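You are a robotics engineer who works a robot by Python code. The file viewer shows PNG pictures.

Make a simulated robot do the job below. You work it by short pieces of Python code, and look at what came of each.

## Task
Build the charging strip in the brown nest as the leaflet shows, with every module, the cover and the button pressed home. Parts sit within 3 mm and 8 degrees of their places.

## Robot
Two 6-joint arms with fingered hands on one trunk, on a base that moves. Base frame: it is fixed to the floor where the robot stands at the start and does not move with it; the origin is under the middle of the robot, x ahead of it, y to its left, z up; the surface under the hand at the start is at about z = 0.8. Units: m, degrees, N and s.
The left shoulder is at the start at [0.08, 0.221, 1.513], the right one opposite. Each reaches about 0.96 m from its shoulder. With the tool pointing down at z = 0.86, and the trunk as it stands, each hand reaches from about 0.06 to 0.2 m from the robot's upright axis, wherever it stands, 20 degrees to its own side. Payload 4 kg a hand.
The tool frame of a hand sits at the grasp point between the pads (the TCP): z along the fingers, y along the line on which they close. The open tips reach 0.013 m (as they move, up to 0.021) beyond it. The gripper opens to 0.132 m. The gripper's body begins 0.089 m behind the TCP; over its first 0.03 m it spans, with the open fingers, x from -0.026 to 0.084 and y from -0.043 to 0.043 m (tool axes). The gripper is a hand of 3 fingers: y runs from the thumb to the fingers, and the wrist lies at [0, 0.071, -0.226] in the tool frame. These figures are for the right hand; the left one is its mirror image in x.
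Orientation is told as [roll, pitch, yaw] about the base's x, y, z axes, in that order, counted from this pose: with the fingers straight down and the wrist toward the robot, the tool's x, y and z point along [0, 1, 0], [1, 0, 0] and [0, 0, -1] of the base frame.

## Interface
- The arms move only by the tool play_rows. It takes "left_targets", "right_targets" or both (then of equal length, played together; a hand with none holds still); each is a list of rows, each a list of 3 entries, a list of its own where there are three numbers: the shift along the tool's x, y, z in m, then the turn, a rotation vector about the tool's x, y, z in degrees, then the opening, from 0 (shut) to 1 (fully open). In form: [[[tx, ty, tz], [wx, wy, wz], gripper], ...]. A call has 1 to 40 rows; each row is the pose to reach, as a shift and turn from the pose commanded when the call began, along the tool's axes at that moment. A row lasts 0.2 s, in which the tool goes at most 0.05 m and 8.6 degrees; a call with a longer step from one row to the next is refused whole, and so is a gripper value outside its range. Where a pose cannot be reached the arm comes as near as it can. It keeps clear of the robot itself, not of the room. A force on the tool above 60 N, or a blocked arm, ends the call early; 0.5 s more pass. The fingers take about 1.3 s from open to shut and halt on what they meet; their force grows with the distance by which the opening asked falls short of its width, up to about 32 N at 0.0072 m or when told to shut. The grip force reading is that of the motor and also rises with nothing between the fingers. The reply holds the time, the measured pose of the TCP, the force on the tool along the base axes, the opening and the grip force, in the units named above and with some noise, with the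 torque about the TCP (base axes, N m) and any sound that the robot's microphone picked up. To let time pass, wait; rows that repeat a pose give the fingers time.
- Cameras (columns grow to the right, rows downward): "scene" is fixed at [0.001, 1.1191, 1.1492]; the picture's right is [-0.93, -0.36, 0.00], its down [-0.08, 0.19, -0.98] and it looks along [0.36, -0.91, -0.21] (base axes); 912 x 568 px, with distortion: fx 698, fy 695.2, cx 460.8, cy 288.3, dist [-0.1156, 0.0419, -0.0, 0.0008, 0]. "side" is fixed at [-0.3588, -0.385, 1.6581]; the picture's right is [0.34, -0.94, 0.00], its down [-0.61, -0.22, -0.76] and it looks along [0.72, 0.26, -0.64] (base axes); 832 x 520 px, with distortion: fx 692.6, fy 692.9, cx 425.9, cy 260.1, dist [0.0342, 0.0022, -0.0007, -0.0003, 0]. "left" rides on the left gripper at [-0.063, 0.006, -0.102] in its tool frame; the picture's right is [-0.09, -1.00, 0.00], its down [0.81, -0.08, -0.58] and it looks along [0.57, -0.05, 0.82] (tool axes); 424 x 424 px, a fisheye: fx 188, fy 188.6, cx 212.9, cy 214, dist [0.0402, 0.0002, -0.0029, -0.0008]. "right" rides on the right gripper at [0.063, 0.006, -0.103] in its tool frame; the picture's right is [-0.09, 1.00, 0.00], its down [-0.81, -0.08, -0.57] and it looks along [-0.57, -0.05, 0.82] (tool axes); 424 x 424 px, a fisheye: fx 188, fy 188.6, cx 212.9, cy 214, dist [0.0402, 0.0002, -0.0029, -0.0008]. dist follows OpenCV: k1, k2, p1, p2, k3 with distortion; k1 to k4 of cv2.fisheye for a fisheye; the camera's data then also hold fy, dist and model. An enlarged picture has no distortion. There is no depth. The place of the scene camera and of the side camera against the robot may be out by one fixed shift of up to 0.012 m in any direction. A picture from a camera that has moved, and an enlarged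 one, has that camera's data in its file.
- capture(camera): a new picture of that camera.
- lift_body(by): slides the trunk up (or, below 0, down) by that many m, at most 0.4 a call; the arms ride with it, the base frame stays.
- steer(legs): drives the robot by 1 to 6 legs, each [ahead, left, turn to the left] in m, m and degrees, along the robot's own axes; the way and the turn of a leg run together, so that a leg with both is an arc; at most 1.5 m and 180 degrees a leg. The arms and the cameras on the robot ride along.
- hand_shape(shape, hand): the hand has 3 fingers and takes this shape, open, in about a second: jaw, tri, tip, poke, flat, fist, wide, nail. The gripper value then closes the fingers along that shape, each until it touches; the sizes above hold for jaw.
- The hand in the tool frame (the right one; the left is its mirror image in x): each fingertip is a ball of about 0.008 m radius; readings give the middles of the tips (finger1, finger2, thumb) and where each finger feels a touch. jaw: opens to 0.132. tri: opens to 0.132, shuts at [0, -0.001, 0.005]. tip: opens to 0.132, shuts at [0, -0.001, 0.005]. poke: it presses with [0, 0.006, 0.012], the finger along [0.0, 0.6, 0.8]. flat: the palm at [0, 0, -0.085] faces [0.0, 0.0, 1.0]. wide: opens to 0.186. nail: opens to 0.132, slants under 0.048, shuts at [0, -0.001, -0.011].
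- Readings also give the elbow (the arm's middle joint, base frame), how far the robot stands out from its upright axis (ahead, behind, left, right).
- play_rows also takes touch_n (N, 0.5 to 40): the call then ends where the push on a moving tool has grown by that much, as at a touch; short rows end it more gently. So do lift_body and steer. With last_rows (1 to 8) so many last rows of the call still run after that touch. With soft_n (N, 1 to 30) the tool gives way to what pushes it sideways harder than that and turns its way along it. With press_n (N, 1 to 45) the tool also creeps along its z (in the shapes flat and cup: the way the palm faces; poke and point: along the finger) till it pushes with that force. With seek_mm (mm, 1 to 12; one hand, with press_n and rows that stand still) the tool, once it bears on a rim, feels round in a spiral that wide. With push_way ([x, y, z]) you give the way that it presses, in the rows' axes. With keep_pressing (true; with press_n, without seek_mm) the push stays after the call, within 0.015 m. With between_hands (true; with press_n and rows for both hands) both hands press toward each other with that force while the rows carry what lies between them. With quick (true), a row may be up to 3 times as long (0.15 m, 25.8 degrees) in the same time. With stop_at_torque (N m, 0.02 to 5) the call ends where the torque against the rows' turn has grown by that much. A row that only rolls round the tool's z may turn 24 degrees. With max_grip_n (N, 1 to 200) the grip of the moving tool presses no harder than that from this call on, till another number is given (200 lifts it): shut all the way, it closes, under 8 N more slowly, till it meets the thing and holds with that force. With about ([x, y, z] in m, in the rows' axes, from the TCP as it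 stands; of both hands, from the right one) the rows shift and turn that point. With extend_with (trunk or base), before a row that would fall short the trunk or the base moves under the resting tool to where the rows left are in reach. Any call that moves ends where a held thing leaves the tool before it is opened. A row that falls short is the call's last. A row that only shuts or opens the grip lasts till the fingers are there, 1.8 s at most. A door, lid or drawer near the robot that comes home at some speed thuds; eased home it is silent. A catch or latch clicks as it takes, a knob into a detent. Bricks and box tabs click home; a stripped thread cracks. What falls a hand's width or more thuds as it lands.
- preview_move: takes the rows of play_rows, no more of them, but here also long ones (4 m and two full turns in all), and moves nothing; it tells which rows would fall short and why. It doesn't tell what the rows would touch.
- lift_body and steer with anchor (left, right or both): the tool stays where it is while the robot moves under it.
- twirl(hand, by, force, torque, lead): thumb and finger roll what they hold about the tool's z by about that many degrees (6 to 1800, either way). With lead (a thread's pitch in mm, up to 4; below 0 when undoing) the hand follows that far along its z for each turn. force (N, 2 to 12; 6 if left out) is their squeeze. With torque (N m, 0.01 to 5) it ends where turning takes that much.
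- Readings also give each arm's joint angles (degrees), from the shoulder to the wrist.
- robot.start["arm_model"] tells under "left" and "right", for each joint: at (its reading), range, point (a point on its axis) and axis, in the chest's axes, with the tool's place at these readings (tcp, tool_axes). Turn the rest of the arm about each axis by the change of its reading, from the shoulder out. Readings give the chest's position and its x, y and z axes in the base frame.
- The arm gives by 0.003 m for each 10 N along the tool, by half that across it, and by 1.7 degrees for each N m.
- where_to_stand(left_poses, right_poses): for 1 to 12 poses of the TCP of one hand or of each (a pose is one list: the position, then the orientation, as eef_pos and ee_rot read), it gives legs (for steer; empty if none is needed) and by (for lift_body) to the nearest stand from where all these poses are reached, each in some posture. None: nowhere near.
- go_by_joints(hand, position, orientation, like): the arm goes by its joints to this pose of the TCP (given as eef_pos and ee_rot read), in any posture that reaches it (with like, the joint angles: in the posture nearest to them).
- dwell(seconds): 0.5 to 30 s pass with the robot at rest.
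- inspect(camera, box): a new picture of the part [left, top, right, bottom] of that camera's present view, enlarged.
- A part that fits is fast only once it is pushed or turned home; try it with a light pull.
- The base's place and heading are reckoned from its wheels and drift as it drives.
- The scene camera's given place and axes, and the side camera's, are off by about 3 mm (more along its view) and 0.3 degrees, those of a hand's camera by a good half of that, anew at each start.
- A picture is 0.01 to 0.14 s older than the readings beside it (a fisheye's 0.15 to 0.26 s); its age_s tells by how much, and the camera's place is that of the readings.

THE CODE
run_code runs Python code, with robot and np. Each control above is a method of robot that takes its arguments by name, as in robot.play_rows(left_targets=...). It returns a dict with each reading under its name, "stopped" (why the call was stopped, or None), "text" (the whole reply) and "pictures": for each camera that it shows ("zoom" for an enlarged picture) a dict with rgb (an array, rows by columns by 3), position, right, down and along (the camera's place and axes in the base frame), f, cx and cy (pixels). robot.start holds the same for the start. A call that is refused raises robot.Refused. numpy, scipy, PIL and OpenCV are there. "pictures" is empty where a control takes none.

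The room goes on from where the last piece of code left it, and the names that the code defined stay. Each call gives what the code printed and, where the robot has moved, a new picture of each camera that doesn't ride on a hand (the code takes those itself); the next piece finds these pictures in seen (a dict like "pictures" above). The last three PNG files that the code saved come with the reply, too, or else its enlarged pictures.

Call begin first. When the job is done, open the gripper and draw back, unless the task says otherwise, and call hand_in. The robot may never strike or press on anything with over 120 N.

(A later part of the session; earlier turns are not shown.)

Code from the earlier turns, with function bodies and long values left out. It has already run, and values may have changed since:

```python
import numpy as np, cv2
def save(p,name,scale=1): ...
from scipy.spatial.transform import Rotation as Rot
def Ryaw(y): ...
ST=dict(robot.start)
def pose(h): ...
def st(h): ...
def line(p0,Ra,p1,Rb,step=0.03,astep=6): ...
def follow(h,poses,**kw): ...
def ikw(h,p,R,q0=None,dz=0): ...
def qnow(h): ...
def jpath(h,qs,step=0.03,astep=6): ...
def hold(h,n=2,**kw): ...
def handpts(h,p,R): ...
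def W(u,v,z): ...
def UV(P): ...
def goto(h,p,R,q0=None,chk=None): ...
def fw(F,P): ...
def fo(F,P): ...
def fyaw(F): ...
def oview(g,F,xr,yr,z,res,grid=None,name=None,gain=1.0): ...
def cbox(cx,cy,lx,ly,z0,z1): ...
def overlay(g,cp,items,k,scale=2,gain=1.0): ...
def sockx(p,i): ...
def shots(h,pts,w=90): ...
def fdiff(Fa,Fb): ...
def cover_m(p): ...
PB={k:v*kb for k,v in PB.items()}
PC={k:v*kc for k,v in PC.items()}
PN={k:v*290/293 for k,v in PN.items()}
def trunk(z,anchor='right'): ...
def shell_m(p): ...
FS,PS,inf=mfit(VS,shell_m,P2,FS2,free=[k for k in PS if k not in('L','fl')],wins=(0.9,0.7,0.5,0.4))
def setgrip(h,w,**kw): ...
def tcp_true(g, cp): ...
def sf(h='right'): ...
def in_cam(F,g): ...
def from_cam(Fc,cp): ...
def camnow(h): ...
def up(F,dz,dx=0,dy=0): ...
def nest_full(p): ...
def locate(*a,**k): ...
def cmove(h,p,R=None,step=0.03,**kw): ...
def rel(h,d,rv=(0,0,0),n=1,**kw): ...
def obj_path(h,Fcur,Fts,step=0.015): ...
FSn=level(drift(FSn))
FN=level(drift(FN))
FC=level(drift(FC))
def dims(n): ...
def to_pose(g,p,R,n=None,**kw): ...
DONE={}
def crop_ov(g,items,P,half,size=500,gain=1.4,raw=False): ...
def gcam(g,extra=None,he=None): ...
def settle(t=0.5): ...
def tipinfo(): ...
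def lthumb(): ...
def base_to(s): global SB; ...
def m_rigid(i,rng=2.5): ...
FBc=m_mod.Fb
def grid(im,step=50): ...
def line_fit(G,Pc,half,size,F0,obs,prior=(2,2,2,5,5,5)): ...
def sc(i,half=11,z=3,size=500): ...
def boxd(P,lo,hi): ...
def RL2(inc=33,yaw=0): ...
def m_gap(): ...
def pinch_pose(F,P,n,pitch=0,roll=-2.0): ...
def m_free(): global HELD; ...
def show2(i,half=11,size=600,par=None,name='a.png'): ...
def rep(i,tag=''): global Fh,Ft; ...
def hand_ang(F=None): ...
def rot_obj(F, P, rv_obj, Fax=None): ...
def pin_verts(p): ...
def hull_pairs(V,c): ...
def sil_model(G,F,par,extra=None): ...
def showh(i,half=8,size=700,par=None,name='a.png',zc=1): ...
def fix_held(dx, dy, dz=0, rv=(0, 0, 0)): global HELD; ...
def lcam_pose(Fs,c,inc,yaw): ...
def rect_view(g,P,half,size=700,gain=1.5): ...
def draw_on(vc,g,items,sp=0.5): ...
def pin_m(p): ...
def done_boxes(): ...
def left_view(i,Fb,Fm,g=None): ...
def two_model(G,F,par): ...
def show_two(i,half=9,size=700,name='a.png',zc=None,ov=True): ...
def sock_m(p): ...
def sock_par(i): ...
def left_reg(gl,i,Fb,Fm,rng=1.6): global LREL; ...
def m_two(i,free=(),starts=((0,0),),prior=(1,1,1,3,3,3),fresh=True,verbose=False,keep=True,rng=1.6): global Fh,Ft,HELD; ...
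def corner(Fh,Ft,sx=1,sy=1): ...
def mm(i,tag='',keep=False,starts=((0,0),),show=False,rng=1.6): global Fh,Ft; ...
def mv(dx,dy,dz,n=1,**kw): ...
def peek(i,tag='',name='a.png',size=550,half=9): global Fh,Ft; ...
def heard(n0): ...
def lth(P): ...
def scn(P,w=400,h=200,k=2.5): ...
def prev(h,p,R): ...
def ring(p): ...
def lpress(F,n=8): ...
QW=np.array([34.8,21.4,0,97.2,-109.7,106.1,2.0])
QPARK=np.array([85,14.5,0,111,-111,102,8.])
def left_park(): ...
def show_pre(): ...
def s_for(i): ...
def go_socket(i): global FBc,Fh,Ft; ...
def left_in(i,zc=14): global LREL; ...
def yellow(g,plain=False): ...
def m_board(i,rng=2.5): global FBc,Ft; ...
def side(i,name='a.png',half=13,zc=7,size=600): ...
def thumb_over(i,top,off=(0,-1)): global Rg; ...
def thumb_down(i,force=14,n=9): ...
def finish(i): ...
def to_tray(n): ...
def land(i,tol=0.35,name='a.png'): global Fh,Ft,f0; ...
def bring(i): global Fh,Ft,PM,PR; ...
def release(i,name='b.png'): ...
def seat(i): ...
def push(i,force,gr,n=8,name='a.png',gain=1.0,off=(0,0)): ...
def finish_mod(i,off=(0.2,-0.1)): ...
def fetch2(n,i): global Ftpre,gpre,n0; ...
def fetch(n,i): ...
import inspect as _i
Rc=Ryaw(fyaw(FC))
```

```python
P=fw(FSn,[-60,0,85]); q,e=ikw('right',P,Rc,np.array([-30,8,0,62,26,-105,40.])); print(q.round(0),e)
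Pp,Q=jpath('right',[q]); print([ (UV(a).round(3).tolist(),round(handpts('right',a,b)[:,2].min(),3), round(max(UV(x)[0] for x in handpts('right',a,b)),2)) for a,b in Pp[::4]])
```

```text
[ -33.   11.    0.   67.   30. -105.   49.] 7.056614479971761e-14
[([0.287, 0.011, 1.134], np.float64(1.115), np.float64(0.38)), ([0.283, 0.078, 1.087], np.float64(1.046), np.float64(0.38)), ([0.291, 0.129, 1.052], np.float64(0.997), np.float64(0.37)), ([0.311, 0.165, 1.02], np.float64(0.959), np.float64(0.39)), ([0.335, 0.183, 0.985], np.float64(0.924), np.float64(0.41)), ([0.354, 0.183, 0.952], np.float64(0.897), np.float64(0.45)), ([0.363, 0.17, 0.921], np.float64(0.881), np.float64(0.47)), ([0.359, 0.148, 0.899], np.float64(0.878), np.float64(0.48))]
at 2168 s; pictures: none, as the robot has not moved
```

```python
goto('right',P,Rc,q); setgrip('right',0.10); st('right'); settle(0.5)
g=shots('right',[fw(FSn,[x,0,20]) for x in (-110,-75,-40,-5,30,65,110)],80)
oview(g,FSn,(-145,145),(-45,45),30,0.2,name='a.png',gain=1.4); save(g['f']['rgb'],'b.png',2)
z=scn(fw(FSn,[0,0,20]),760,380,2); save(z,'c.png')
```

```text
right [0.379  0.0331 0.8938] [-0.1, -0.1, -16.1] F [0.0, 0.8, -0.3] M [0.0, 0.01, -0.01] op 0.1011 gf 0.1 q [-32.7, 10.6, 0.0, 68.0, 29.9, -105.4, 49.4] ch [0.0012, 0.0049, 1.5862]
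at 2178 s; pictures: scene, side, a.png, b.png, c.png
```

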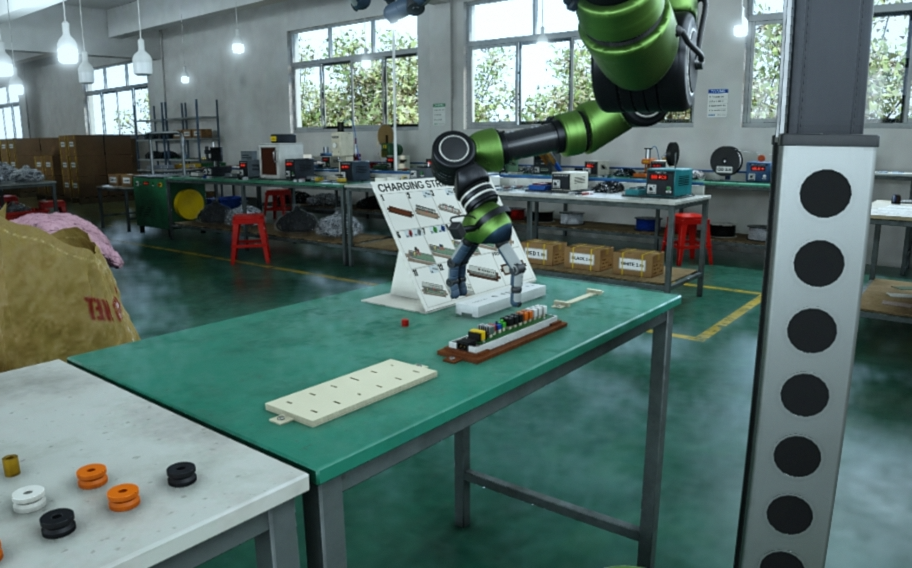

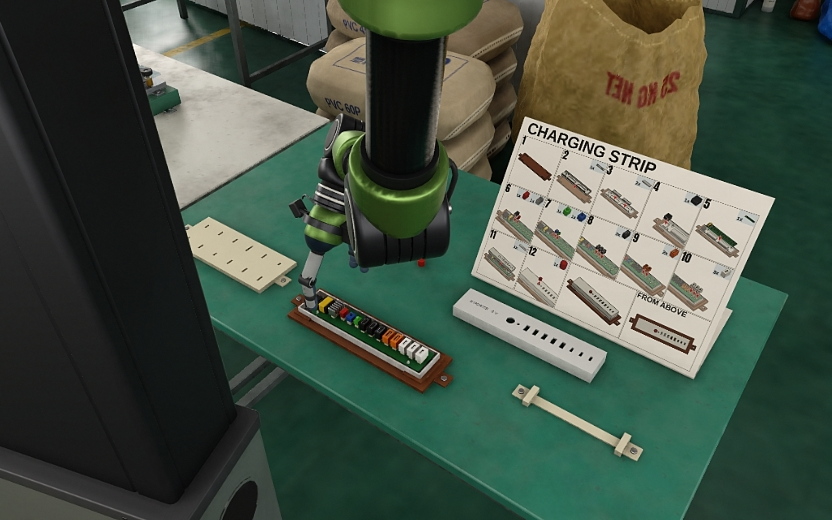

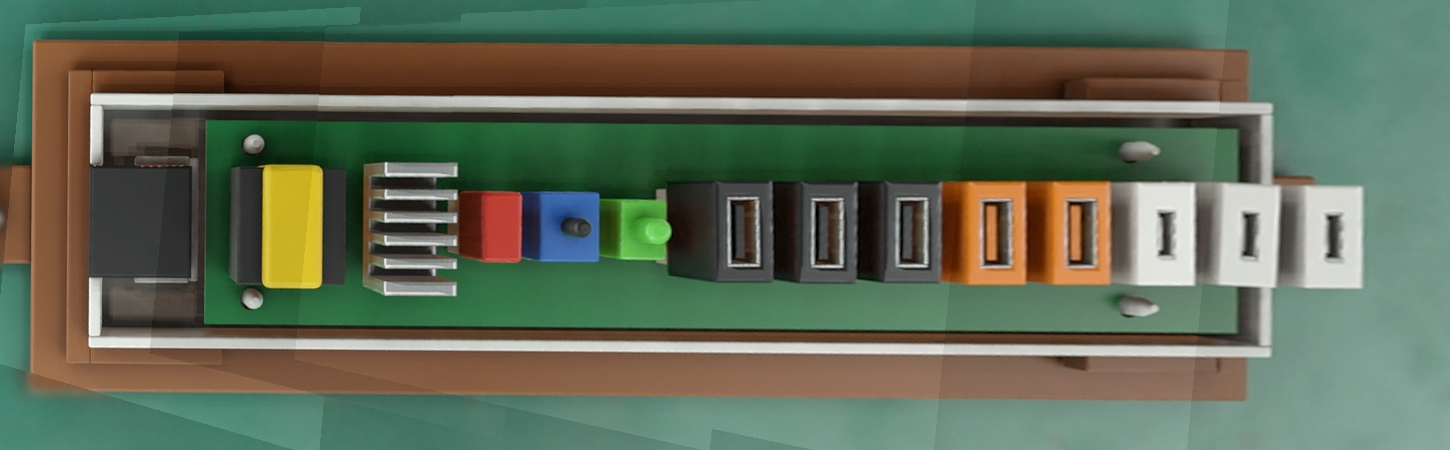

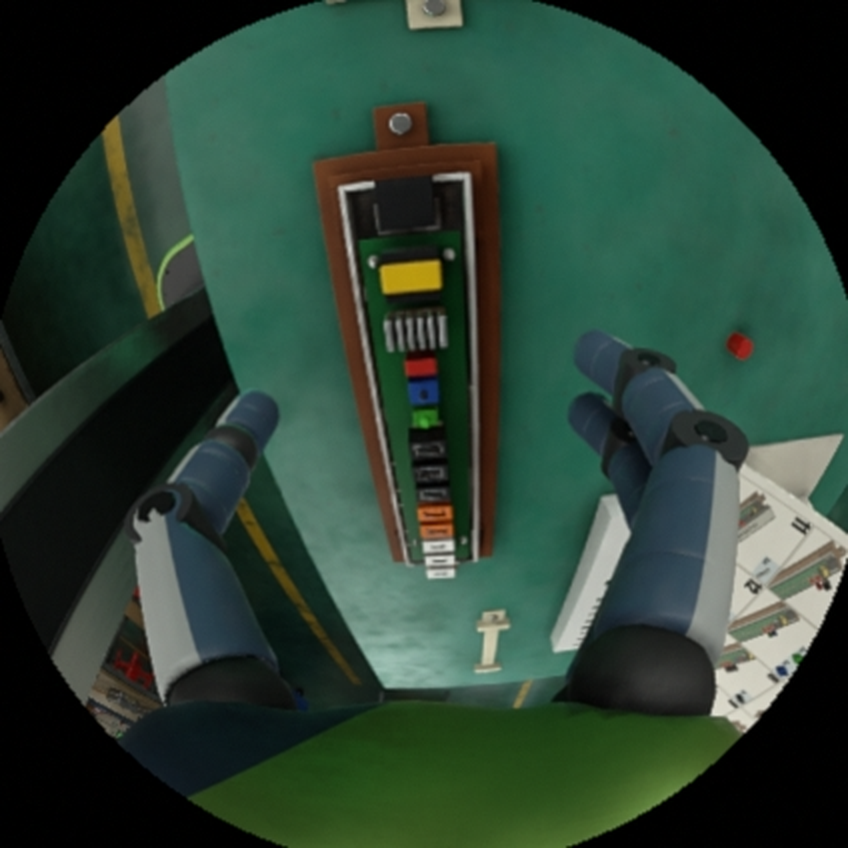

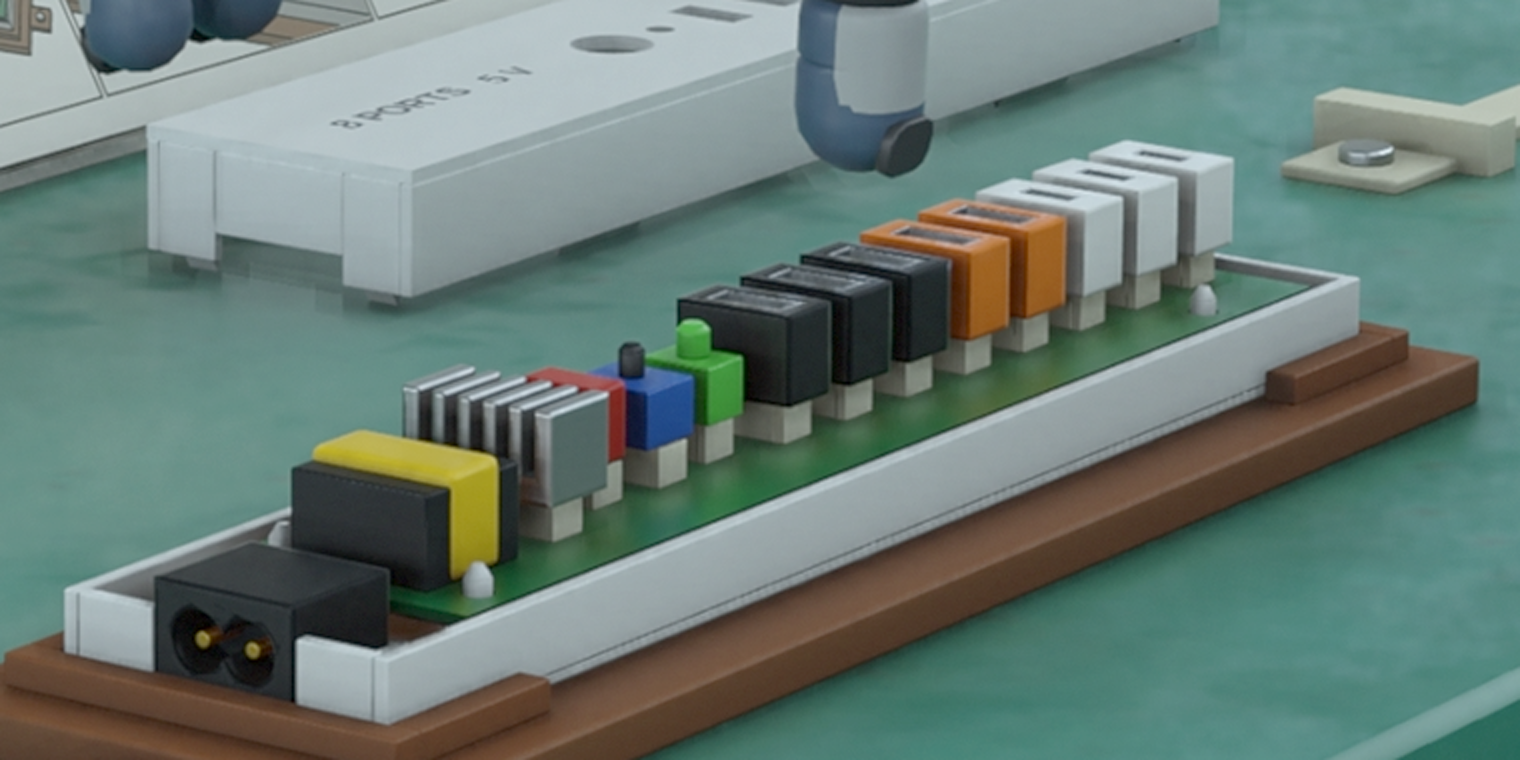

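```python
def mods_boxes():
    dx=fo(FSn,FBc[0])[0]; ex=[cbox(-120,0,20,23,0,19),cbox(9.7-98,0,23,25,14,30)]
    for i,n in DONE.items():
        a,b,h=dims(n); ex.append(cbox(sockx(PB,i)+9.7,0,a+1,b+1,14,14+PB['sh']+h+(6 if n in('blue','green') else 0.5)))
    return ex
PSr=dict(PS,rim=True,extra=mods_boxes())
FS,_=locate('right',FSn,shell_m,PSr,None,g=g,rng=4,yaws=(-1,-0.5,0,0.5,1),verbose=True)
print(FS[0],fyaw(FS)); g_shell=g
ims=[crop_ov(g,[(FS,shell_m,PSr)],fw(FS,[-120,0,14]),36,600)]
path=line(*pose('right'),fw(FS,[-20,60,66]),Rc)
cmove('right',fw(FS,[-20,70,70]),Rc); 
for a in [fw(FC,[-120,-30,50]),fw(FC,[0,0,45])]:
    print(ikw('right',a,Rc,qnow('right')))
save(ims[0],'a.png')
```

```text
loc n=366 med=0.056 inl=0.86 moved [ 2.18 -0.79  0.35 -0.04  0.05 -0.45] sd [0.05 0.05 0.19 0.2  0.09 0.03]
[ 0.3595 -0.0238  0.8089] -16.577367236729394
(array([  -7.0149,   14.6082,    0.    ,   59.1956,   15.2768, -110.9381,   23.2034]), np.float64(1.4373009894267356e-08))
(array([   8.8337,   14.7796,    0.    ,   58.0563,    4.6195, -112.6247,    6.918 ]), np.float64(1.0239764031121139e-08))
at 2179 s; pictures: scene, side, a.png
```

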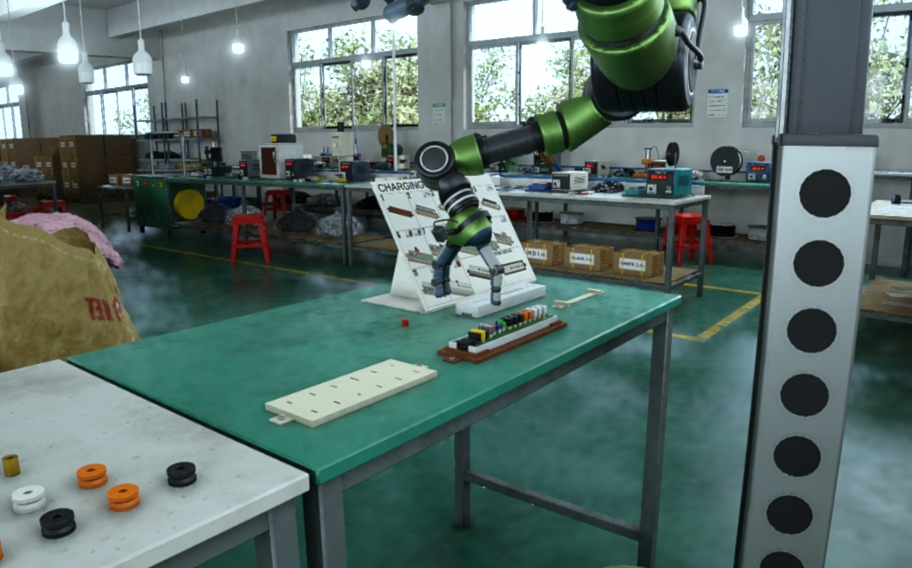

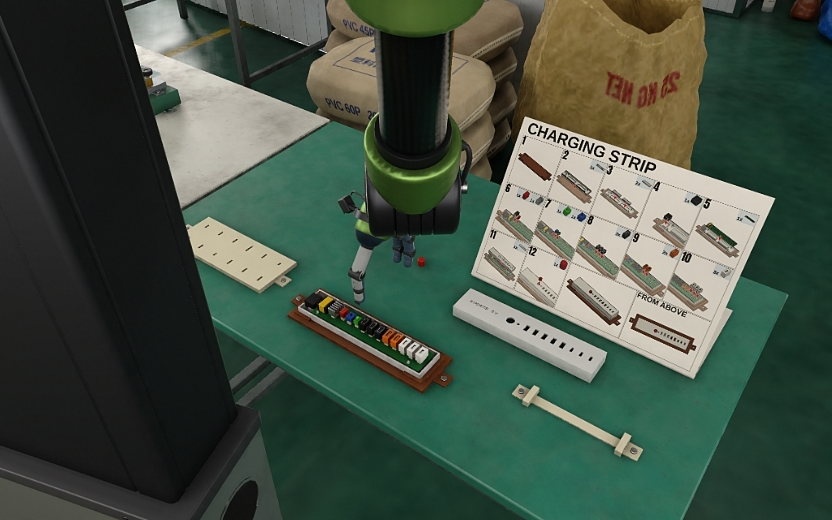

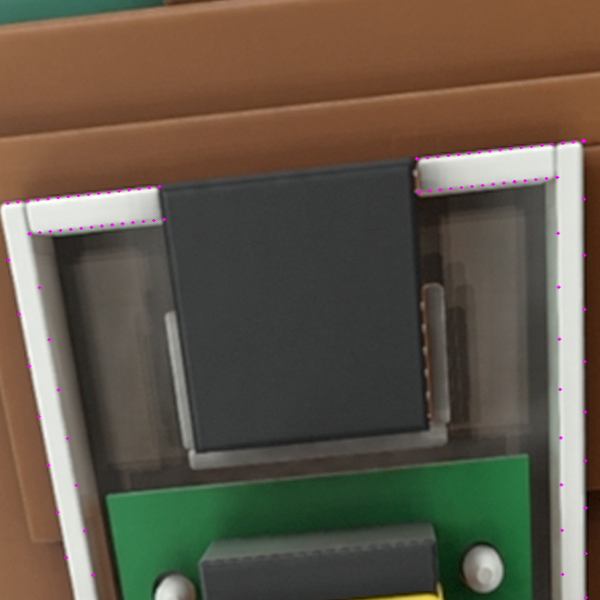

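```python
setgrip('right',0.082); cmove('right',fw(FC,[-120,-30,48]),Rc); cmove('right',fw(FC,[0,0,36]),Rc); st('right')
CP=[(-115,0,0),(-70,0,0),(-30,0,0),(15,0,0),(65,0,0),(115,0,0)]
FC1,g=locate('right',FC,cover_m,PC,CP,w=90,rng=5,yaws=(-1,-0.5,0,0.5,1),verbose=True); print(FC1[0],fyaw(FC1)); print(tipinfo())
save(np.hstack([cv2.resize(g['f']['rgb'],(700,700)),overlay(g,None,[(FC1,cover_m,PC)],2,700/424)]),'a.png')
save(scn(fw(FC,[-60,0,0]),600,360,2),'b.png')
```

```text
right [ 0.4502 -0.2741  0.864 ] [0.1, -0.1, -16.0] F [-0.9, 0.1, 0.1] M [0.02, 0.0, 0.03] op 0.0819 gf 0.0 q [9.2, 14.7, 0.0, 57.0, 4.5, -111.4, 6.5] ch [0.0016, 0.0018, 1.5857]
  loc n=586 med=0.054 inl=0.81 moved [ 5.16 -2.16 -0.35  0.    0.04 -0.77] sd [0.05 0.04 0.06 0.19 0.04 0.04]
[ 0.4464 -0.2765  0.8266] -16.74962798891932
   op 0.0819 gf 0.1 [[12.1, 47.6, 4.8], [-12.4, 48.1, 5.6], [0.9, -50.0, 4.4]] None [-0.13, 0.21, 0.1]
None
at 2185 s; pictures: scene, side, a.png, b.png
```

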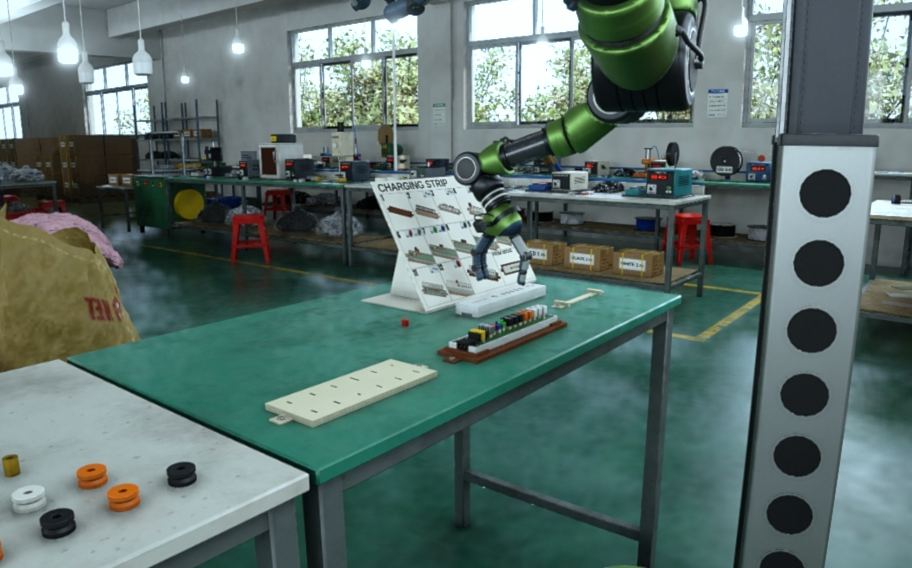

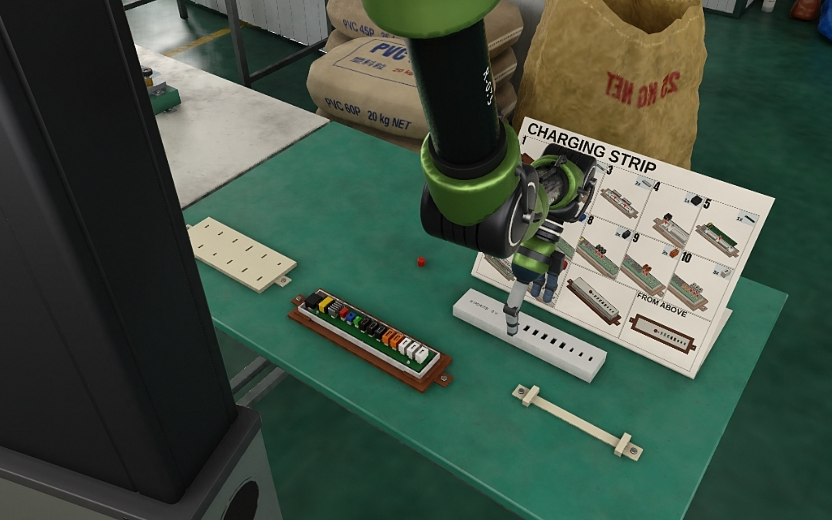

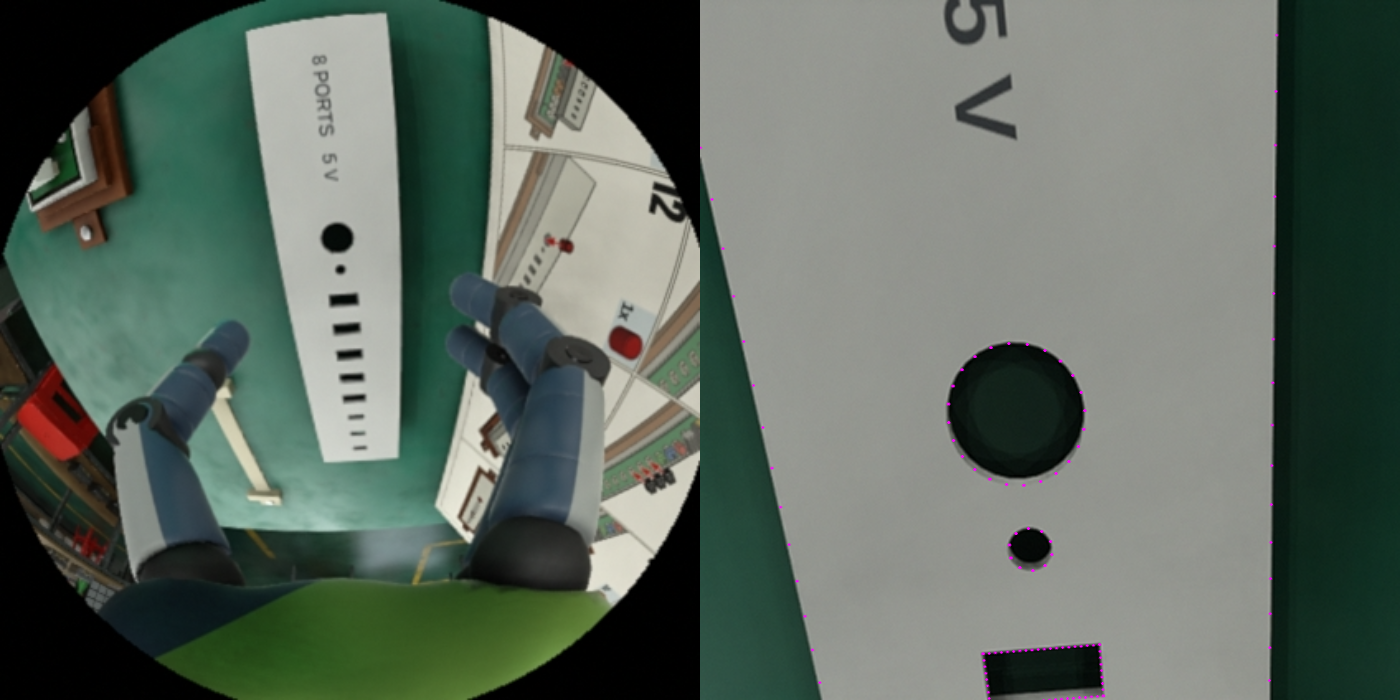

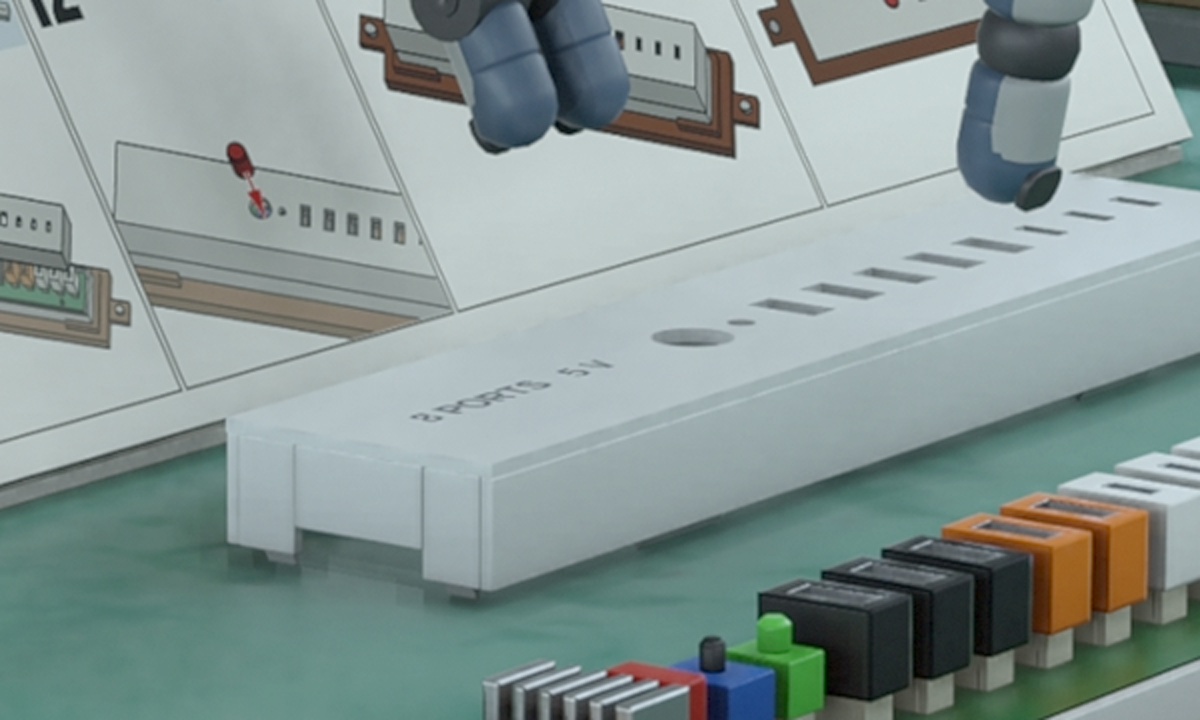

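```python
print(PN)
FN1,_=locate('right',(FN[0]+FS[0]-FSn[0],FS[1]),nest_full,PN,None,g=g_shell,rng=2,others=[(FS,[cbox(0,0,260,56,0,14.1)]+mods_boxes())],verbose=True); print('shell in nest',fdiff(FN1,FS).round(2))
SN=(fo(FN1,FS[0]),FN1[1].T@FS[1])
Rg=Ryaw(fyaw(FC1)); to_pose(g,fw(FC1,[0,1,12]),Rg)
FC1,g=locate('right',FC1,cover_m,PC,CP[1:],w=95,rng=2,verbose=True); Rg=Ryaw(fyaw(FC1))
r=to_pose(g,fw(FC1,[0,1,-6.2]),Rg,touch_n=3); st('right')
FC1,g=locate('right',FC1,cover_m,PC,CP[1:],w=100,rng=2,verbose=True); pt,Rt=tcp_true(g,gcam(g)); print('tcp in cover',fo(FC1,pt).round(1),Rot.from_matrix(Rt@Ryaw(fyaw(FC1)).T).as_rotvec(degrees=True).round(2))
save(np.hstack([cv2.resize(g['f']['rgb'],(720,720)),scn(fw(FC1,[0,0,-5]),360,360,2)]),'a.png')
```

```text
{'L': 290.0, 'Wd': np.float64(83.85928654205348), 'iL': np.float64(260.9919941565802), 'iW': np.float64(56.936072397825086), 'rt': np.float64(5.517427948068975), 'rl': np.float64(30.443593097722278), 'rh': np.float64(5.063967268644949), 'T': 8.0, 'bx': np.float64(157.0329927761627), 'br': np.float64(4.795572986936884), 'bz': np.float64(-1.0873342492533333), 'tL': np.float64(334.15781789061054), 'tW': np.float64(23.796366093146155), 'tz': np.float64(-4.202505501024851)}
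  loc n=459 med=0.057 inl=0.90 moved [ 0.2   0.27 -0.02 -0.04 -0.01  0.  ] sd [0.04 0.04 0.13 0.19 0.06 0.02]
shell in nest [-0.39 -0.38  0.2   0.04  0.01 -0.  ]
  loc n=511 med=0.035 inl=0.94 moved [-0.39  0.89 -0.32 -0.08  0.04  0.12] sd [0.1  0.03 0.14 0.18 0.05 0.03]
right [ 0.4489 -0.2769  0.8202] [-0.2, 0.0, -17.0] F [-0.1, 0.1, 0.4] M [0.04, -0.02, 0.04] op 0.0819 gf 0.1 q [9.7, 20.1, 0.0, 40.6, 4.3, -100.4, 6.2] ch [0.0017, 0.0021, 1.5857]
  loc n=502 med=0.044 inl=0.95 moved [-0.28 -0.14  0.29  0.06  0.14 -0.05] sd [0.1  0.03 0.13 0.17 0.05 0.04]
tcp in cover [ 0.5  1.1 -6. ] [-0.24  0.04 -0.29]
at 2189 s; pictures: scene, side, a.png
```

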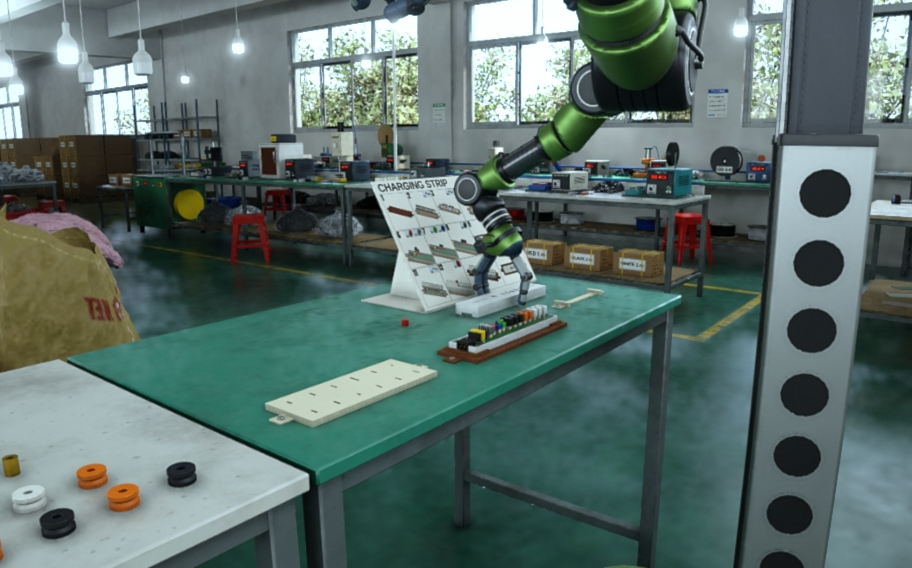

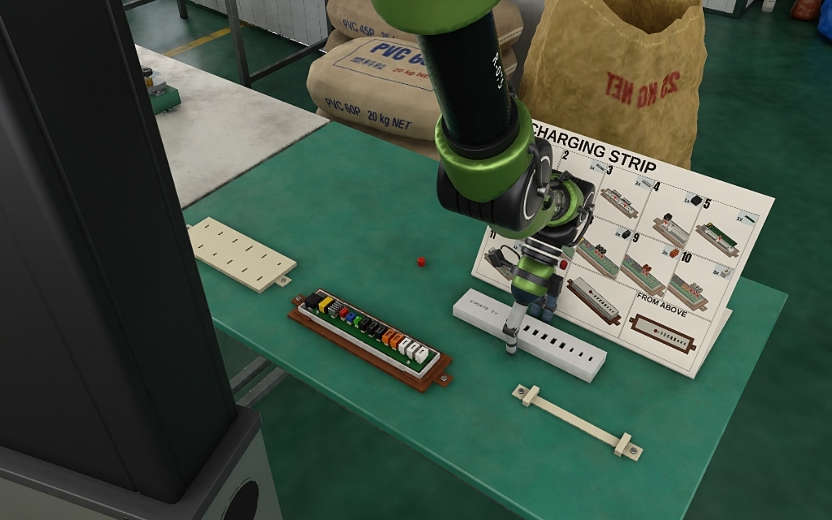

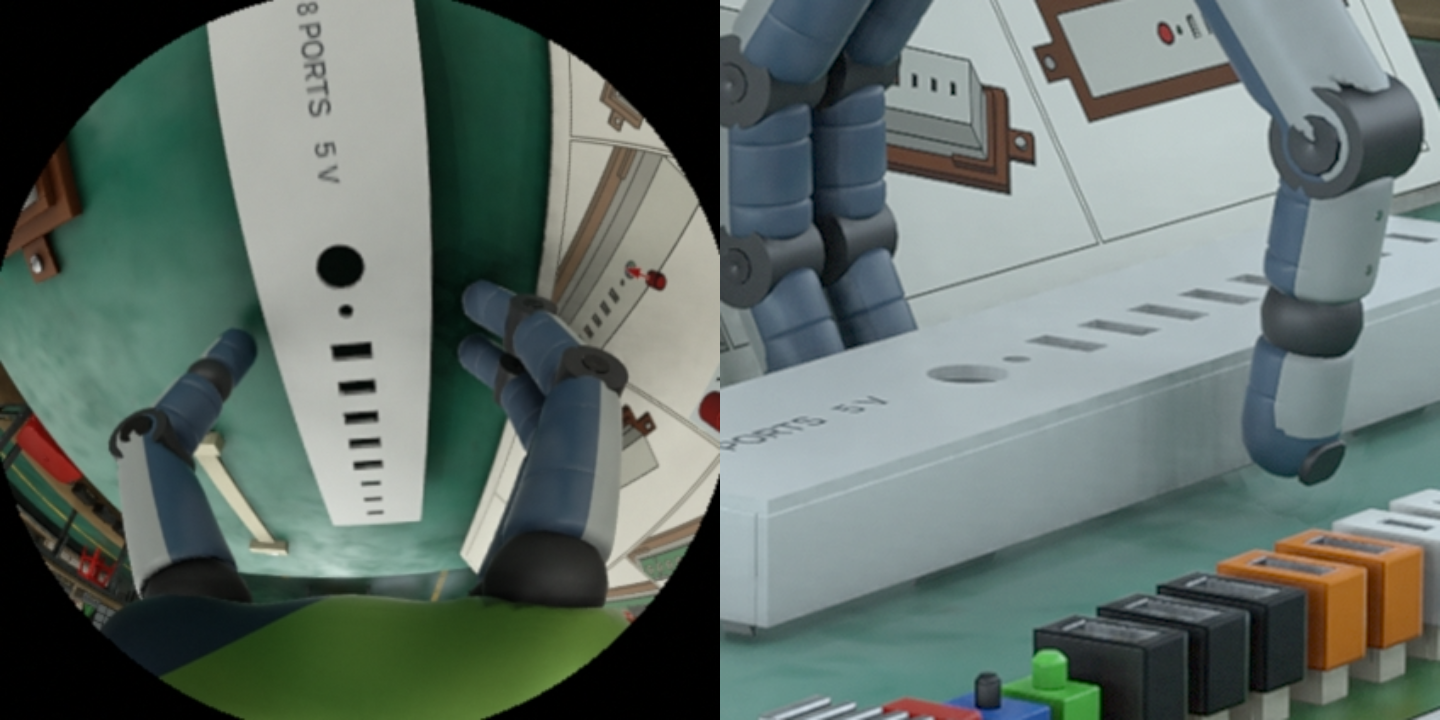

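```python
setgrip('right',0.062); setgrip('right',0.044,max_grip_n=14); hold('right',3); tipinfo(); sf() if False else st('right')
FC2,g=locate('right',FC1,cover_m,PC,CP[1:],w=100,rng=2,verbose=True); HC=in_cam(FC2,g)
rel('right',[0,0,0.012],n=4); settle(0.5); tipinfo()
Fh0=from_cam(HC,camnow('right')); Fh,g=locate('right',Fh0,cover_m,PC,CP[1:],w=100,rng=2,verbose=True,prior=(2,2,2,1,1,1)); HC=in_cam(Fh,g); print(Fh[0],Fh[1][:,2],fyaw(Fh))
save(np.vstack([scn(fw(Fh,[-70,0,-15]),700,300,2),scn(fw(Fh,[70,0,-15]),700,200,2)]),'a.png')
```

```text
op 0.0518 gf 14.2 [[12.0, 33.6, 4.7], [-11.5, 33.8, 5.0], [0.2, -34.5, 3.8]] [[0.0108, 0.028, 0.0052], [-0.0118, 0.0276, 0.0046], [-0.0001, -0.0282, 0.0041]] [-0.49, -0.36, 0.19]
right [ 0.4488 -0.2768  0.8202] [-0.2, 0.0, -17.0] F [-0.5, 0.2, 0.6] M [0.01, 0.01, -0.02] op 0.0518 gf 14.2 q [9.7, 20.1, 0.0, 40.6, 4.4, -100.4, 6.2] ch [0.0016, 0.0022, 1.5857]
  loc n=499 med=0.044 inl=0.94 moved [ 0.02  2.3   0.24 -0.32  0.01 -0.08] sd [0.11 0.04 0.13 0.18 0.05 0.04]
   op 0.0518 gf 13.8 [[12.0, 33.6, 4.7], [-11.5, 33.8, 5.0], [0.2, -34.5, 3.8]] [[0.0116, 0.028, 0.0051], [-0.0119, 0.0284, 0.0054], [-0.0007, -0.0277, 0.0034]] [-0.3, -0.13, -1.07]
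  loc n=497 med=0.036 inl=0.93 moved [-0.07  0.09 -0.13 -0.28 -0.11  0.  ] sd [0.11 0.04 0.13 0.21 0.05 0.03]
[ 0.4483 -0.2763  0.8394] [ 0.0119 -0.0044  0.9999] -16.756668800749964
at 2198 s; pictures: scene, side, a.png
```

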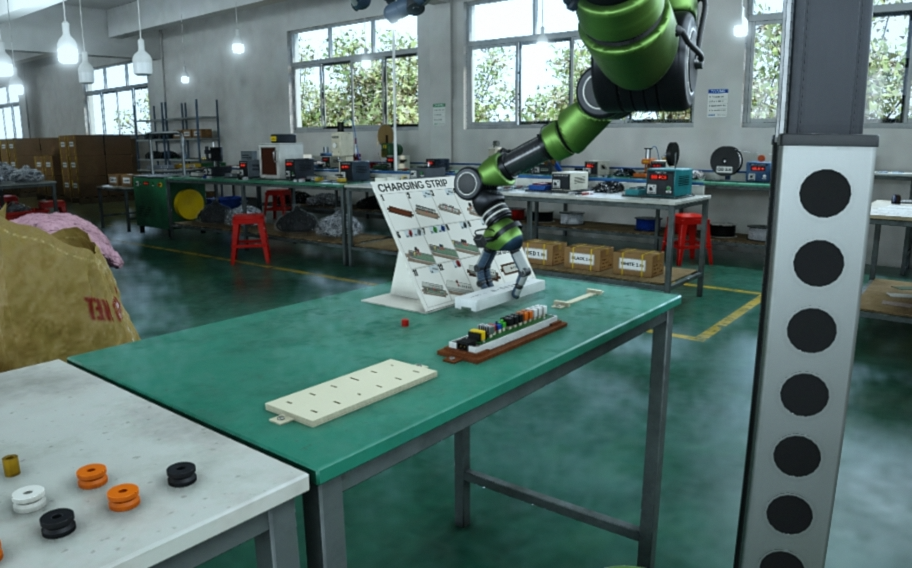

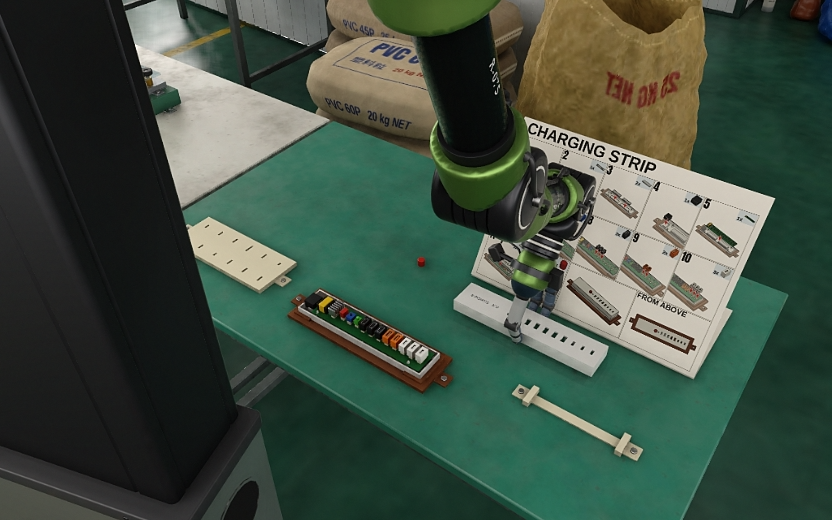

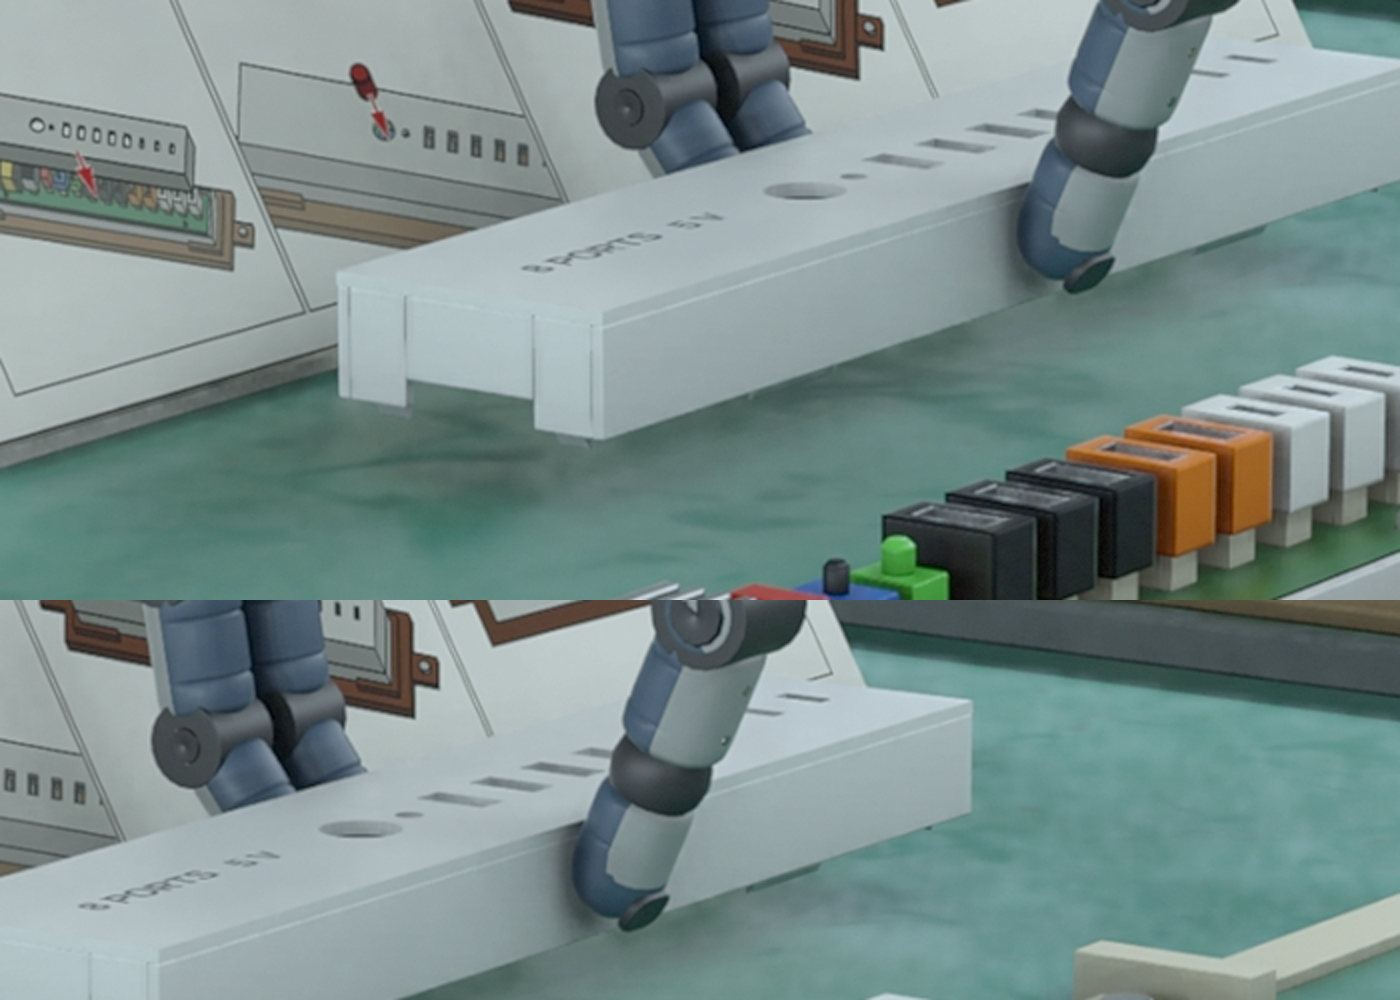

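```python
Hc=PC['H']; FT=up(FS,PS['H']+Hc)   # seated pose of the cover's top centre
def lvl(P,yaw): return (np.array(P,float),Rot.from_euler('z',yaw-fyaw(FS),degrees=True).as_matrix()@FS[1])
u0,v0,_=UV(Fh[0]); u1,v1,_=UV(FT[0])
way=[lvl(W(u0-0.005,v0,0.868),fyaw(Fh)),lvl(W(u0-0.03,v0+0.10,0.880),fyaw(FS)),lvl(W(u0-0.05,v1,0.883),fyaw(FS)),lvl(W(u1,v1,0.883),fyaw(FS))]
path=obj_path('right',Fh,way,step=0.014); r=follow('right',path); st('right'); tipinfo()
settle(0.5); Fh0=from_cam(HC,camnow('right'))
def cov_shots():
    return shots('right',[fw(Fh0,p) for p in CP[1:]]+[fw(FN1,p) for p in [(-105,38,2),(-105,-38,2),(-40,40,0),(-40,-40,0)]],92)
g=cov_shots(); Fh,_=locate('right',Fh0,cover_m,PC,None,g=g,rng=2,verbose=True,prior=(2,2,2,1,1,1)); print('cover vs seat',fdiff(FT,Fh).round(2))
save(np.hstack([cv2.resize(g['f']['rgb'],(720,720)),scn(fw(Fh,[-90,0,-25]),360,360,2)]),'a.png')
```

```text
max q6 111.68910301820668
right [ 0.3601 -0.0263  0.8764] [0.0, -0.9, -17.0] F [-0.1, 0.1, -0.9] M [-0.04, 0.0, -0.03] op 0.0511 gf 13.9 q [-27.1, 3.6, 0.0, 74.0, 27.1, -106.3, 44.5] ch [0.0006, 0.0038, 1.5856]
   op 0.0511 gf 13.9 [[12.0, 33.6, 4.7], [-11.5, 33.8, 5.0], [0.2, -34.5, 3.8]] [[0.011, 0.0284, 0.0048], [-0.0111, 0.028, 0.0049], [-0.0005, -0.028, 0.0042]] [-0.16, -0.14, -0.73]
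  loc n=514 med=0.046 inl=0.94 moved [ 0.03  0.01 -0.02 -0.01  0.04  0.  ] sd [0.1  0.03 0.11 0.19 0.04 0.03]
cover vs seat [ 0.8   1.82 36.08 -0.01  0.42 -0.08]
at 2205 s; pictures: scene, side, a.png
```

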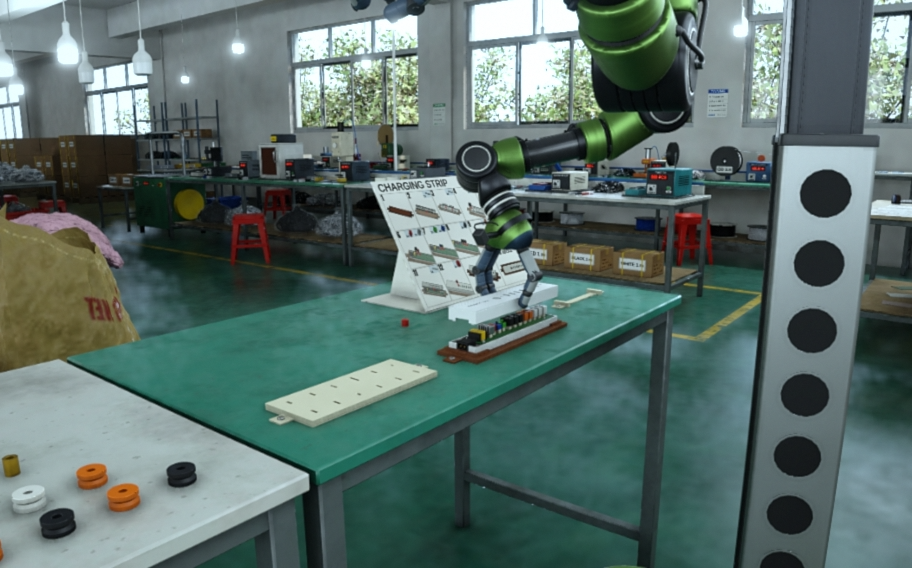

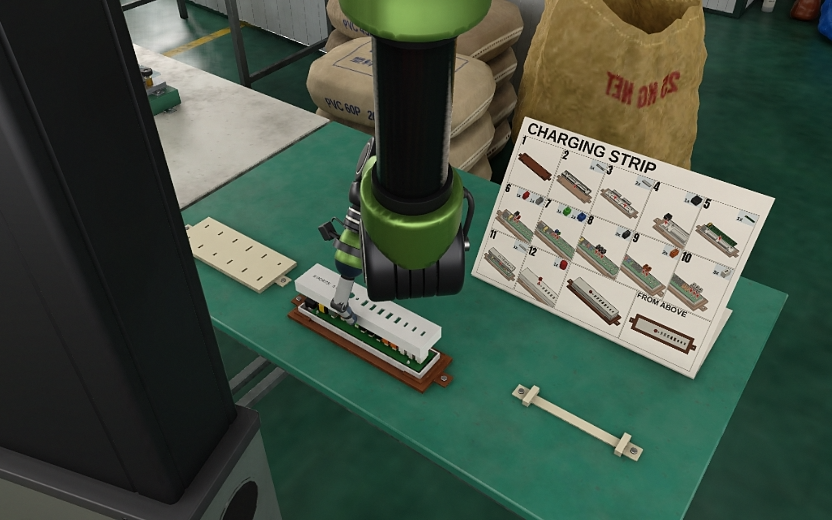

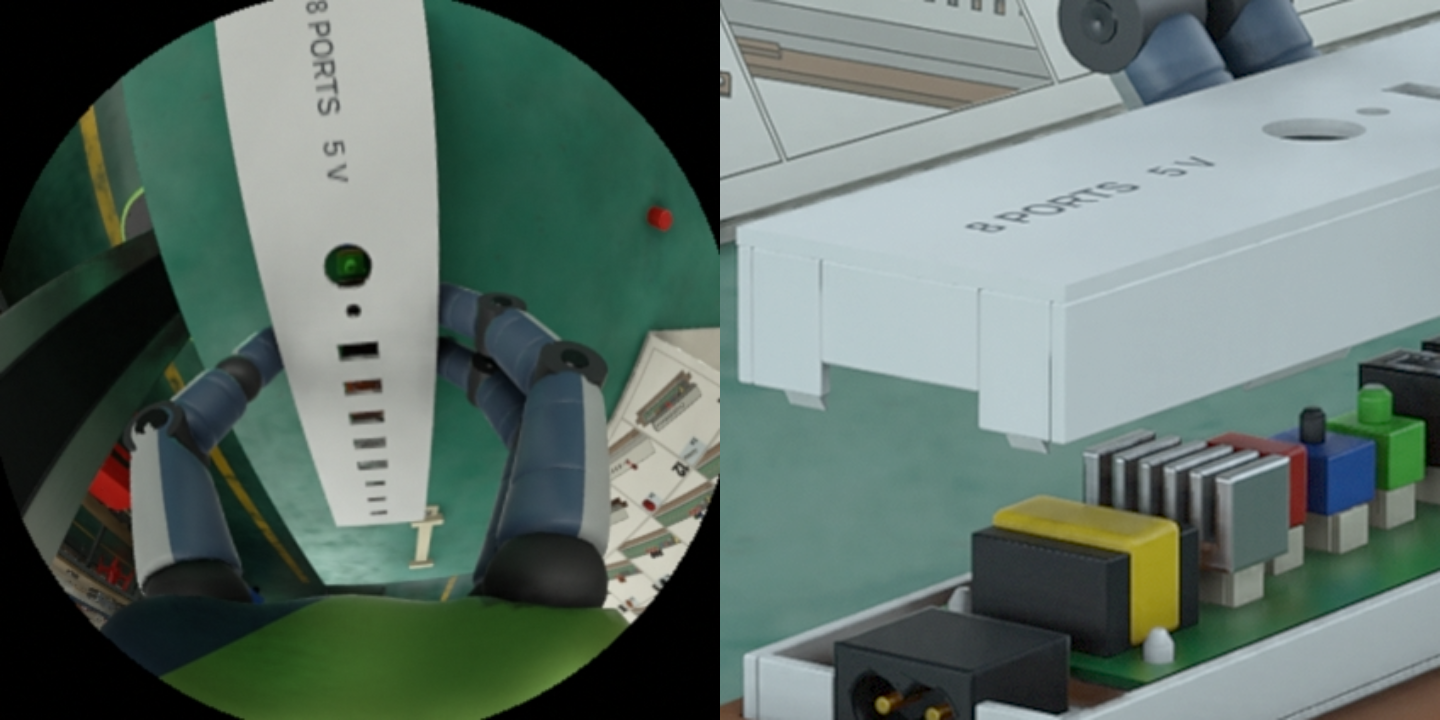

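```python
print(QW,QPARK,qnow('left'))
for dz in (0,-0.04):
  for inc in (28,40,50):
    for yaw in (-16,-30,0):
        p,R=lcam_pose(FS,(-200,95,32),inc,yaw); q,e=ikw('left',p,R,np.array([10,20,0,50,-113,60,-9.]),dz=dz)
        print(dz,inc,yaw,fo(FS,p).round(0),q.round(0),round(e,4))
```

```text
[  34.8   21.4    0.    97.2 -109.7  106.1    2. ] [  85.    14.5    0.   111.  -111.   102.     8. ] [  85.5   14.     0.   111.5 -110.5  102.1    8. ]
0 28 -16 [-83.  70.  40.] [  3.  28.   0.  12. -97.  65. -67.] 0.0287
0 28 -30 [-92.  43.  40.] [   3.   29.    0.   12. -108.   73.  -68.] 0.0395
0 28 0 [-81. 104.  40.] [  2.  26.   0.  12. -83.  56. -69.] 0.0171
0 40 -16 [-84.  71.  15.] [ -0.  27.   0.  12. -98.  56. -73.] 0.0136
0 40 -30 [-93.  43.  15.] [   0.   28.    0.   12. -109.   65.  -74.] 0.0223
0 40 0 [-82. 104.  15.] [ -1.  26.   0.  12. -84.  46. -74.] 0.0045
0 50 -16 [-88.  72.  -5.] [ -3.  27.   0.  12. -99.  48. -77.] 0.0034
0 50 -30 [-97.  46.  -5.] [  -2.   28.    0.   12. -109.   57.  -79.] 0.0102
0 50 0 [-86. 104.  -5.] [ -5.  20.   0.  24. -92.  37. -68.] 0.0
-0.04 28 -16 [-83.  70.  40.] [  3.  29.   0.  12. -98.  68. -64.] 0.0024
-0.04 28 -30 [-92.  43.  40.] [   3.   31.    0.   12. -108.   77.  -65.] 0.0139
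-0.04 28 0 [-81. 104.  40.] [  2.  17.   0.  34. -92.  57. -52.] 0.0
-0.04 40 -16 [-84.  71.  15.] [   0.   17.    0.   37. -107.   61.  -55.] 0.0
-0.04 40 -30 [-93.  43.  15.] [   1.   24.    0.   25. -113.   70.  -64.] 0.0
-0.04 40 0 [-82. 104.  15.] [  -1.   12.    0.   44. -102.   48.  -48.] 0.0
-0.04 50 -16 [-88.  72.  -5.] [  -3.   13.    0.   45. -114.   54.  -54.] 0.0
-0.04 50 -30 [-97.  46.  -5.] [  -1.   17.    0.   40. -118.   65.  -62.] 0.0
-0.04 50 0 [-86. 104.  -5.] [  -5.   10.    0.   49. -111.   40.  -44.] 0.0
at 2205 s; pictures: none, as the robot has not moved
```

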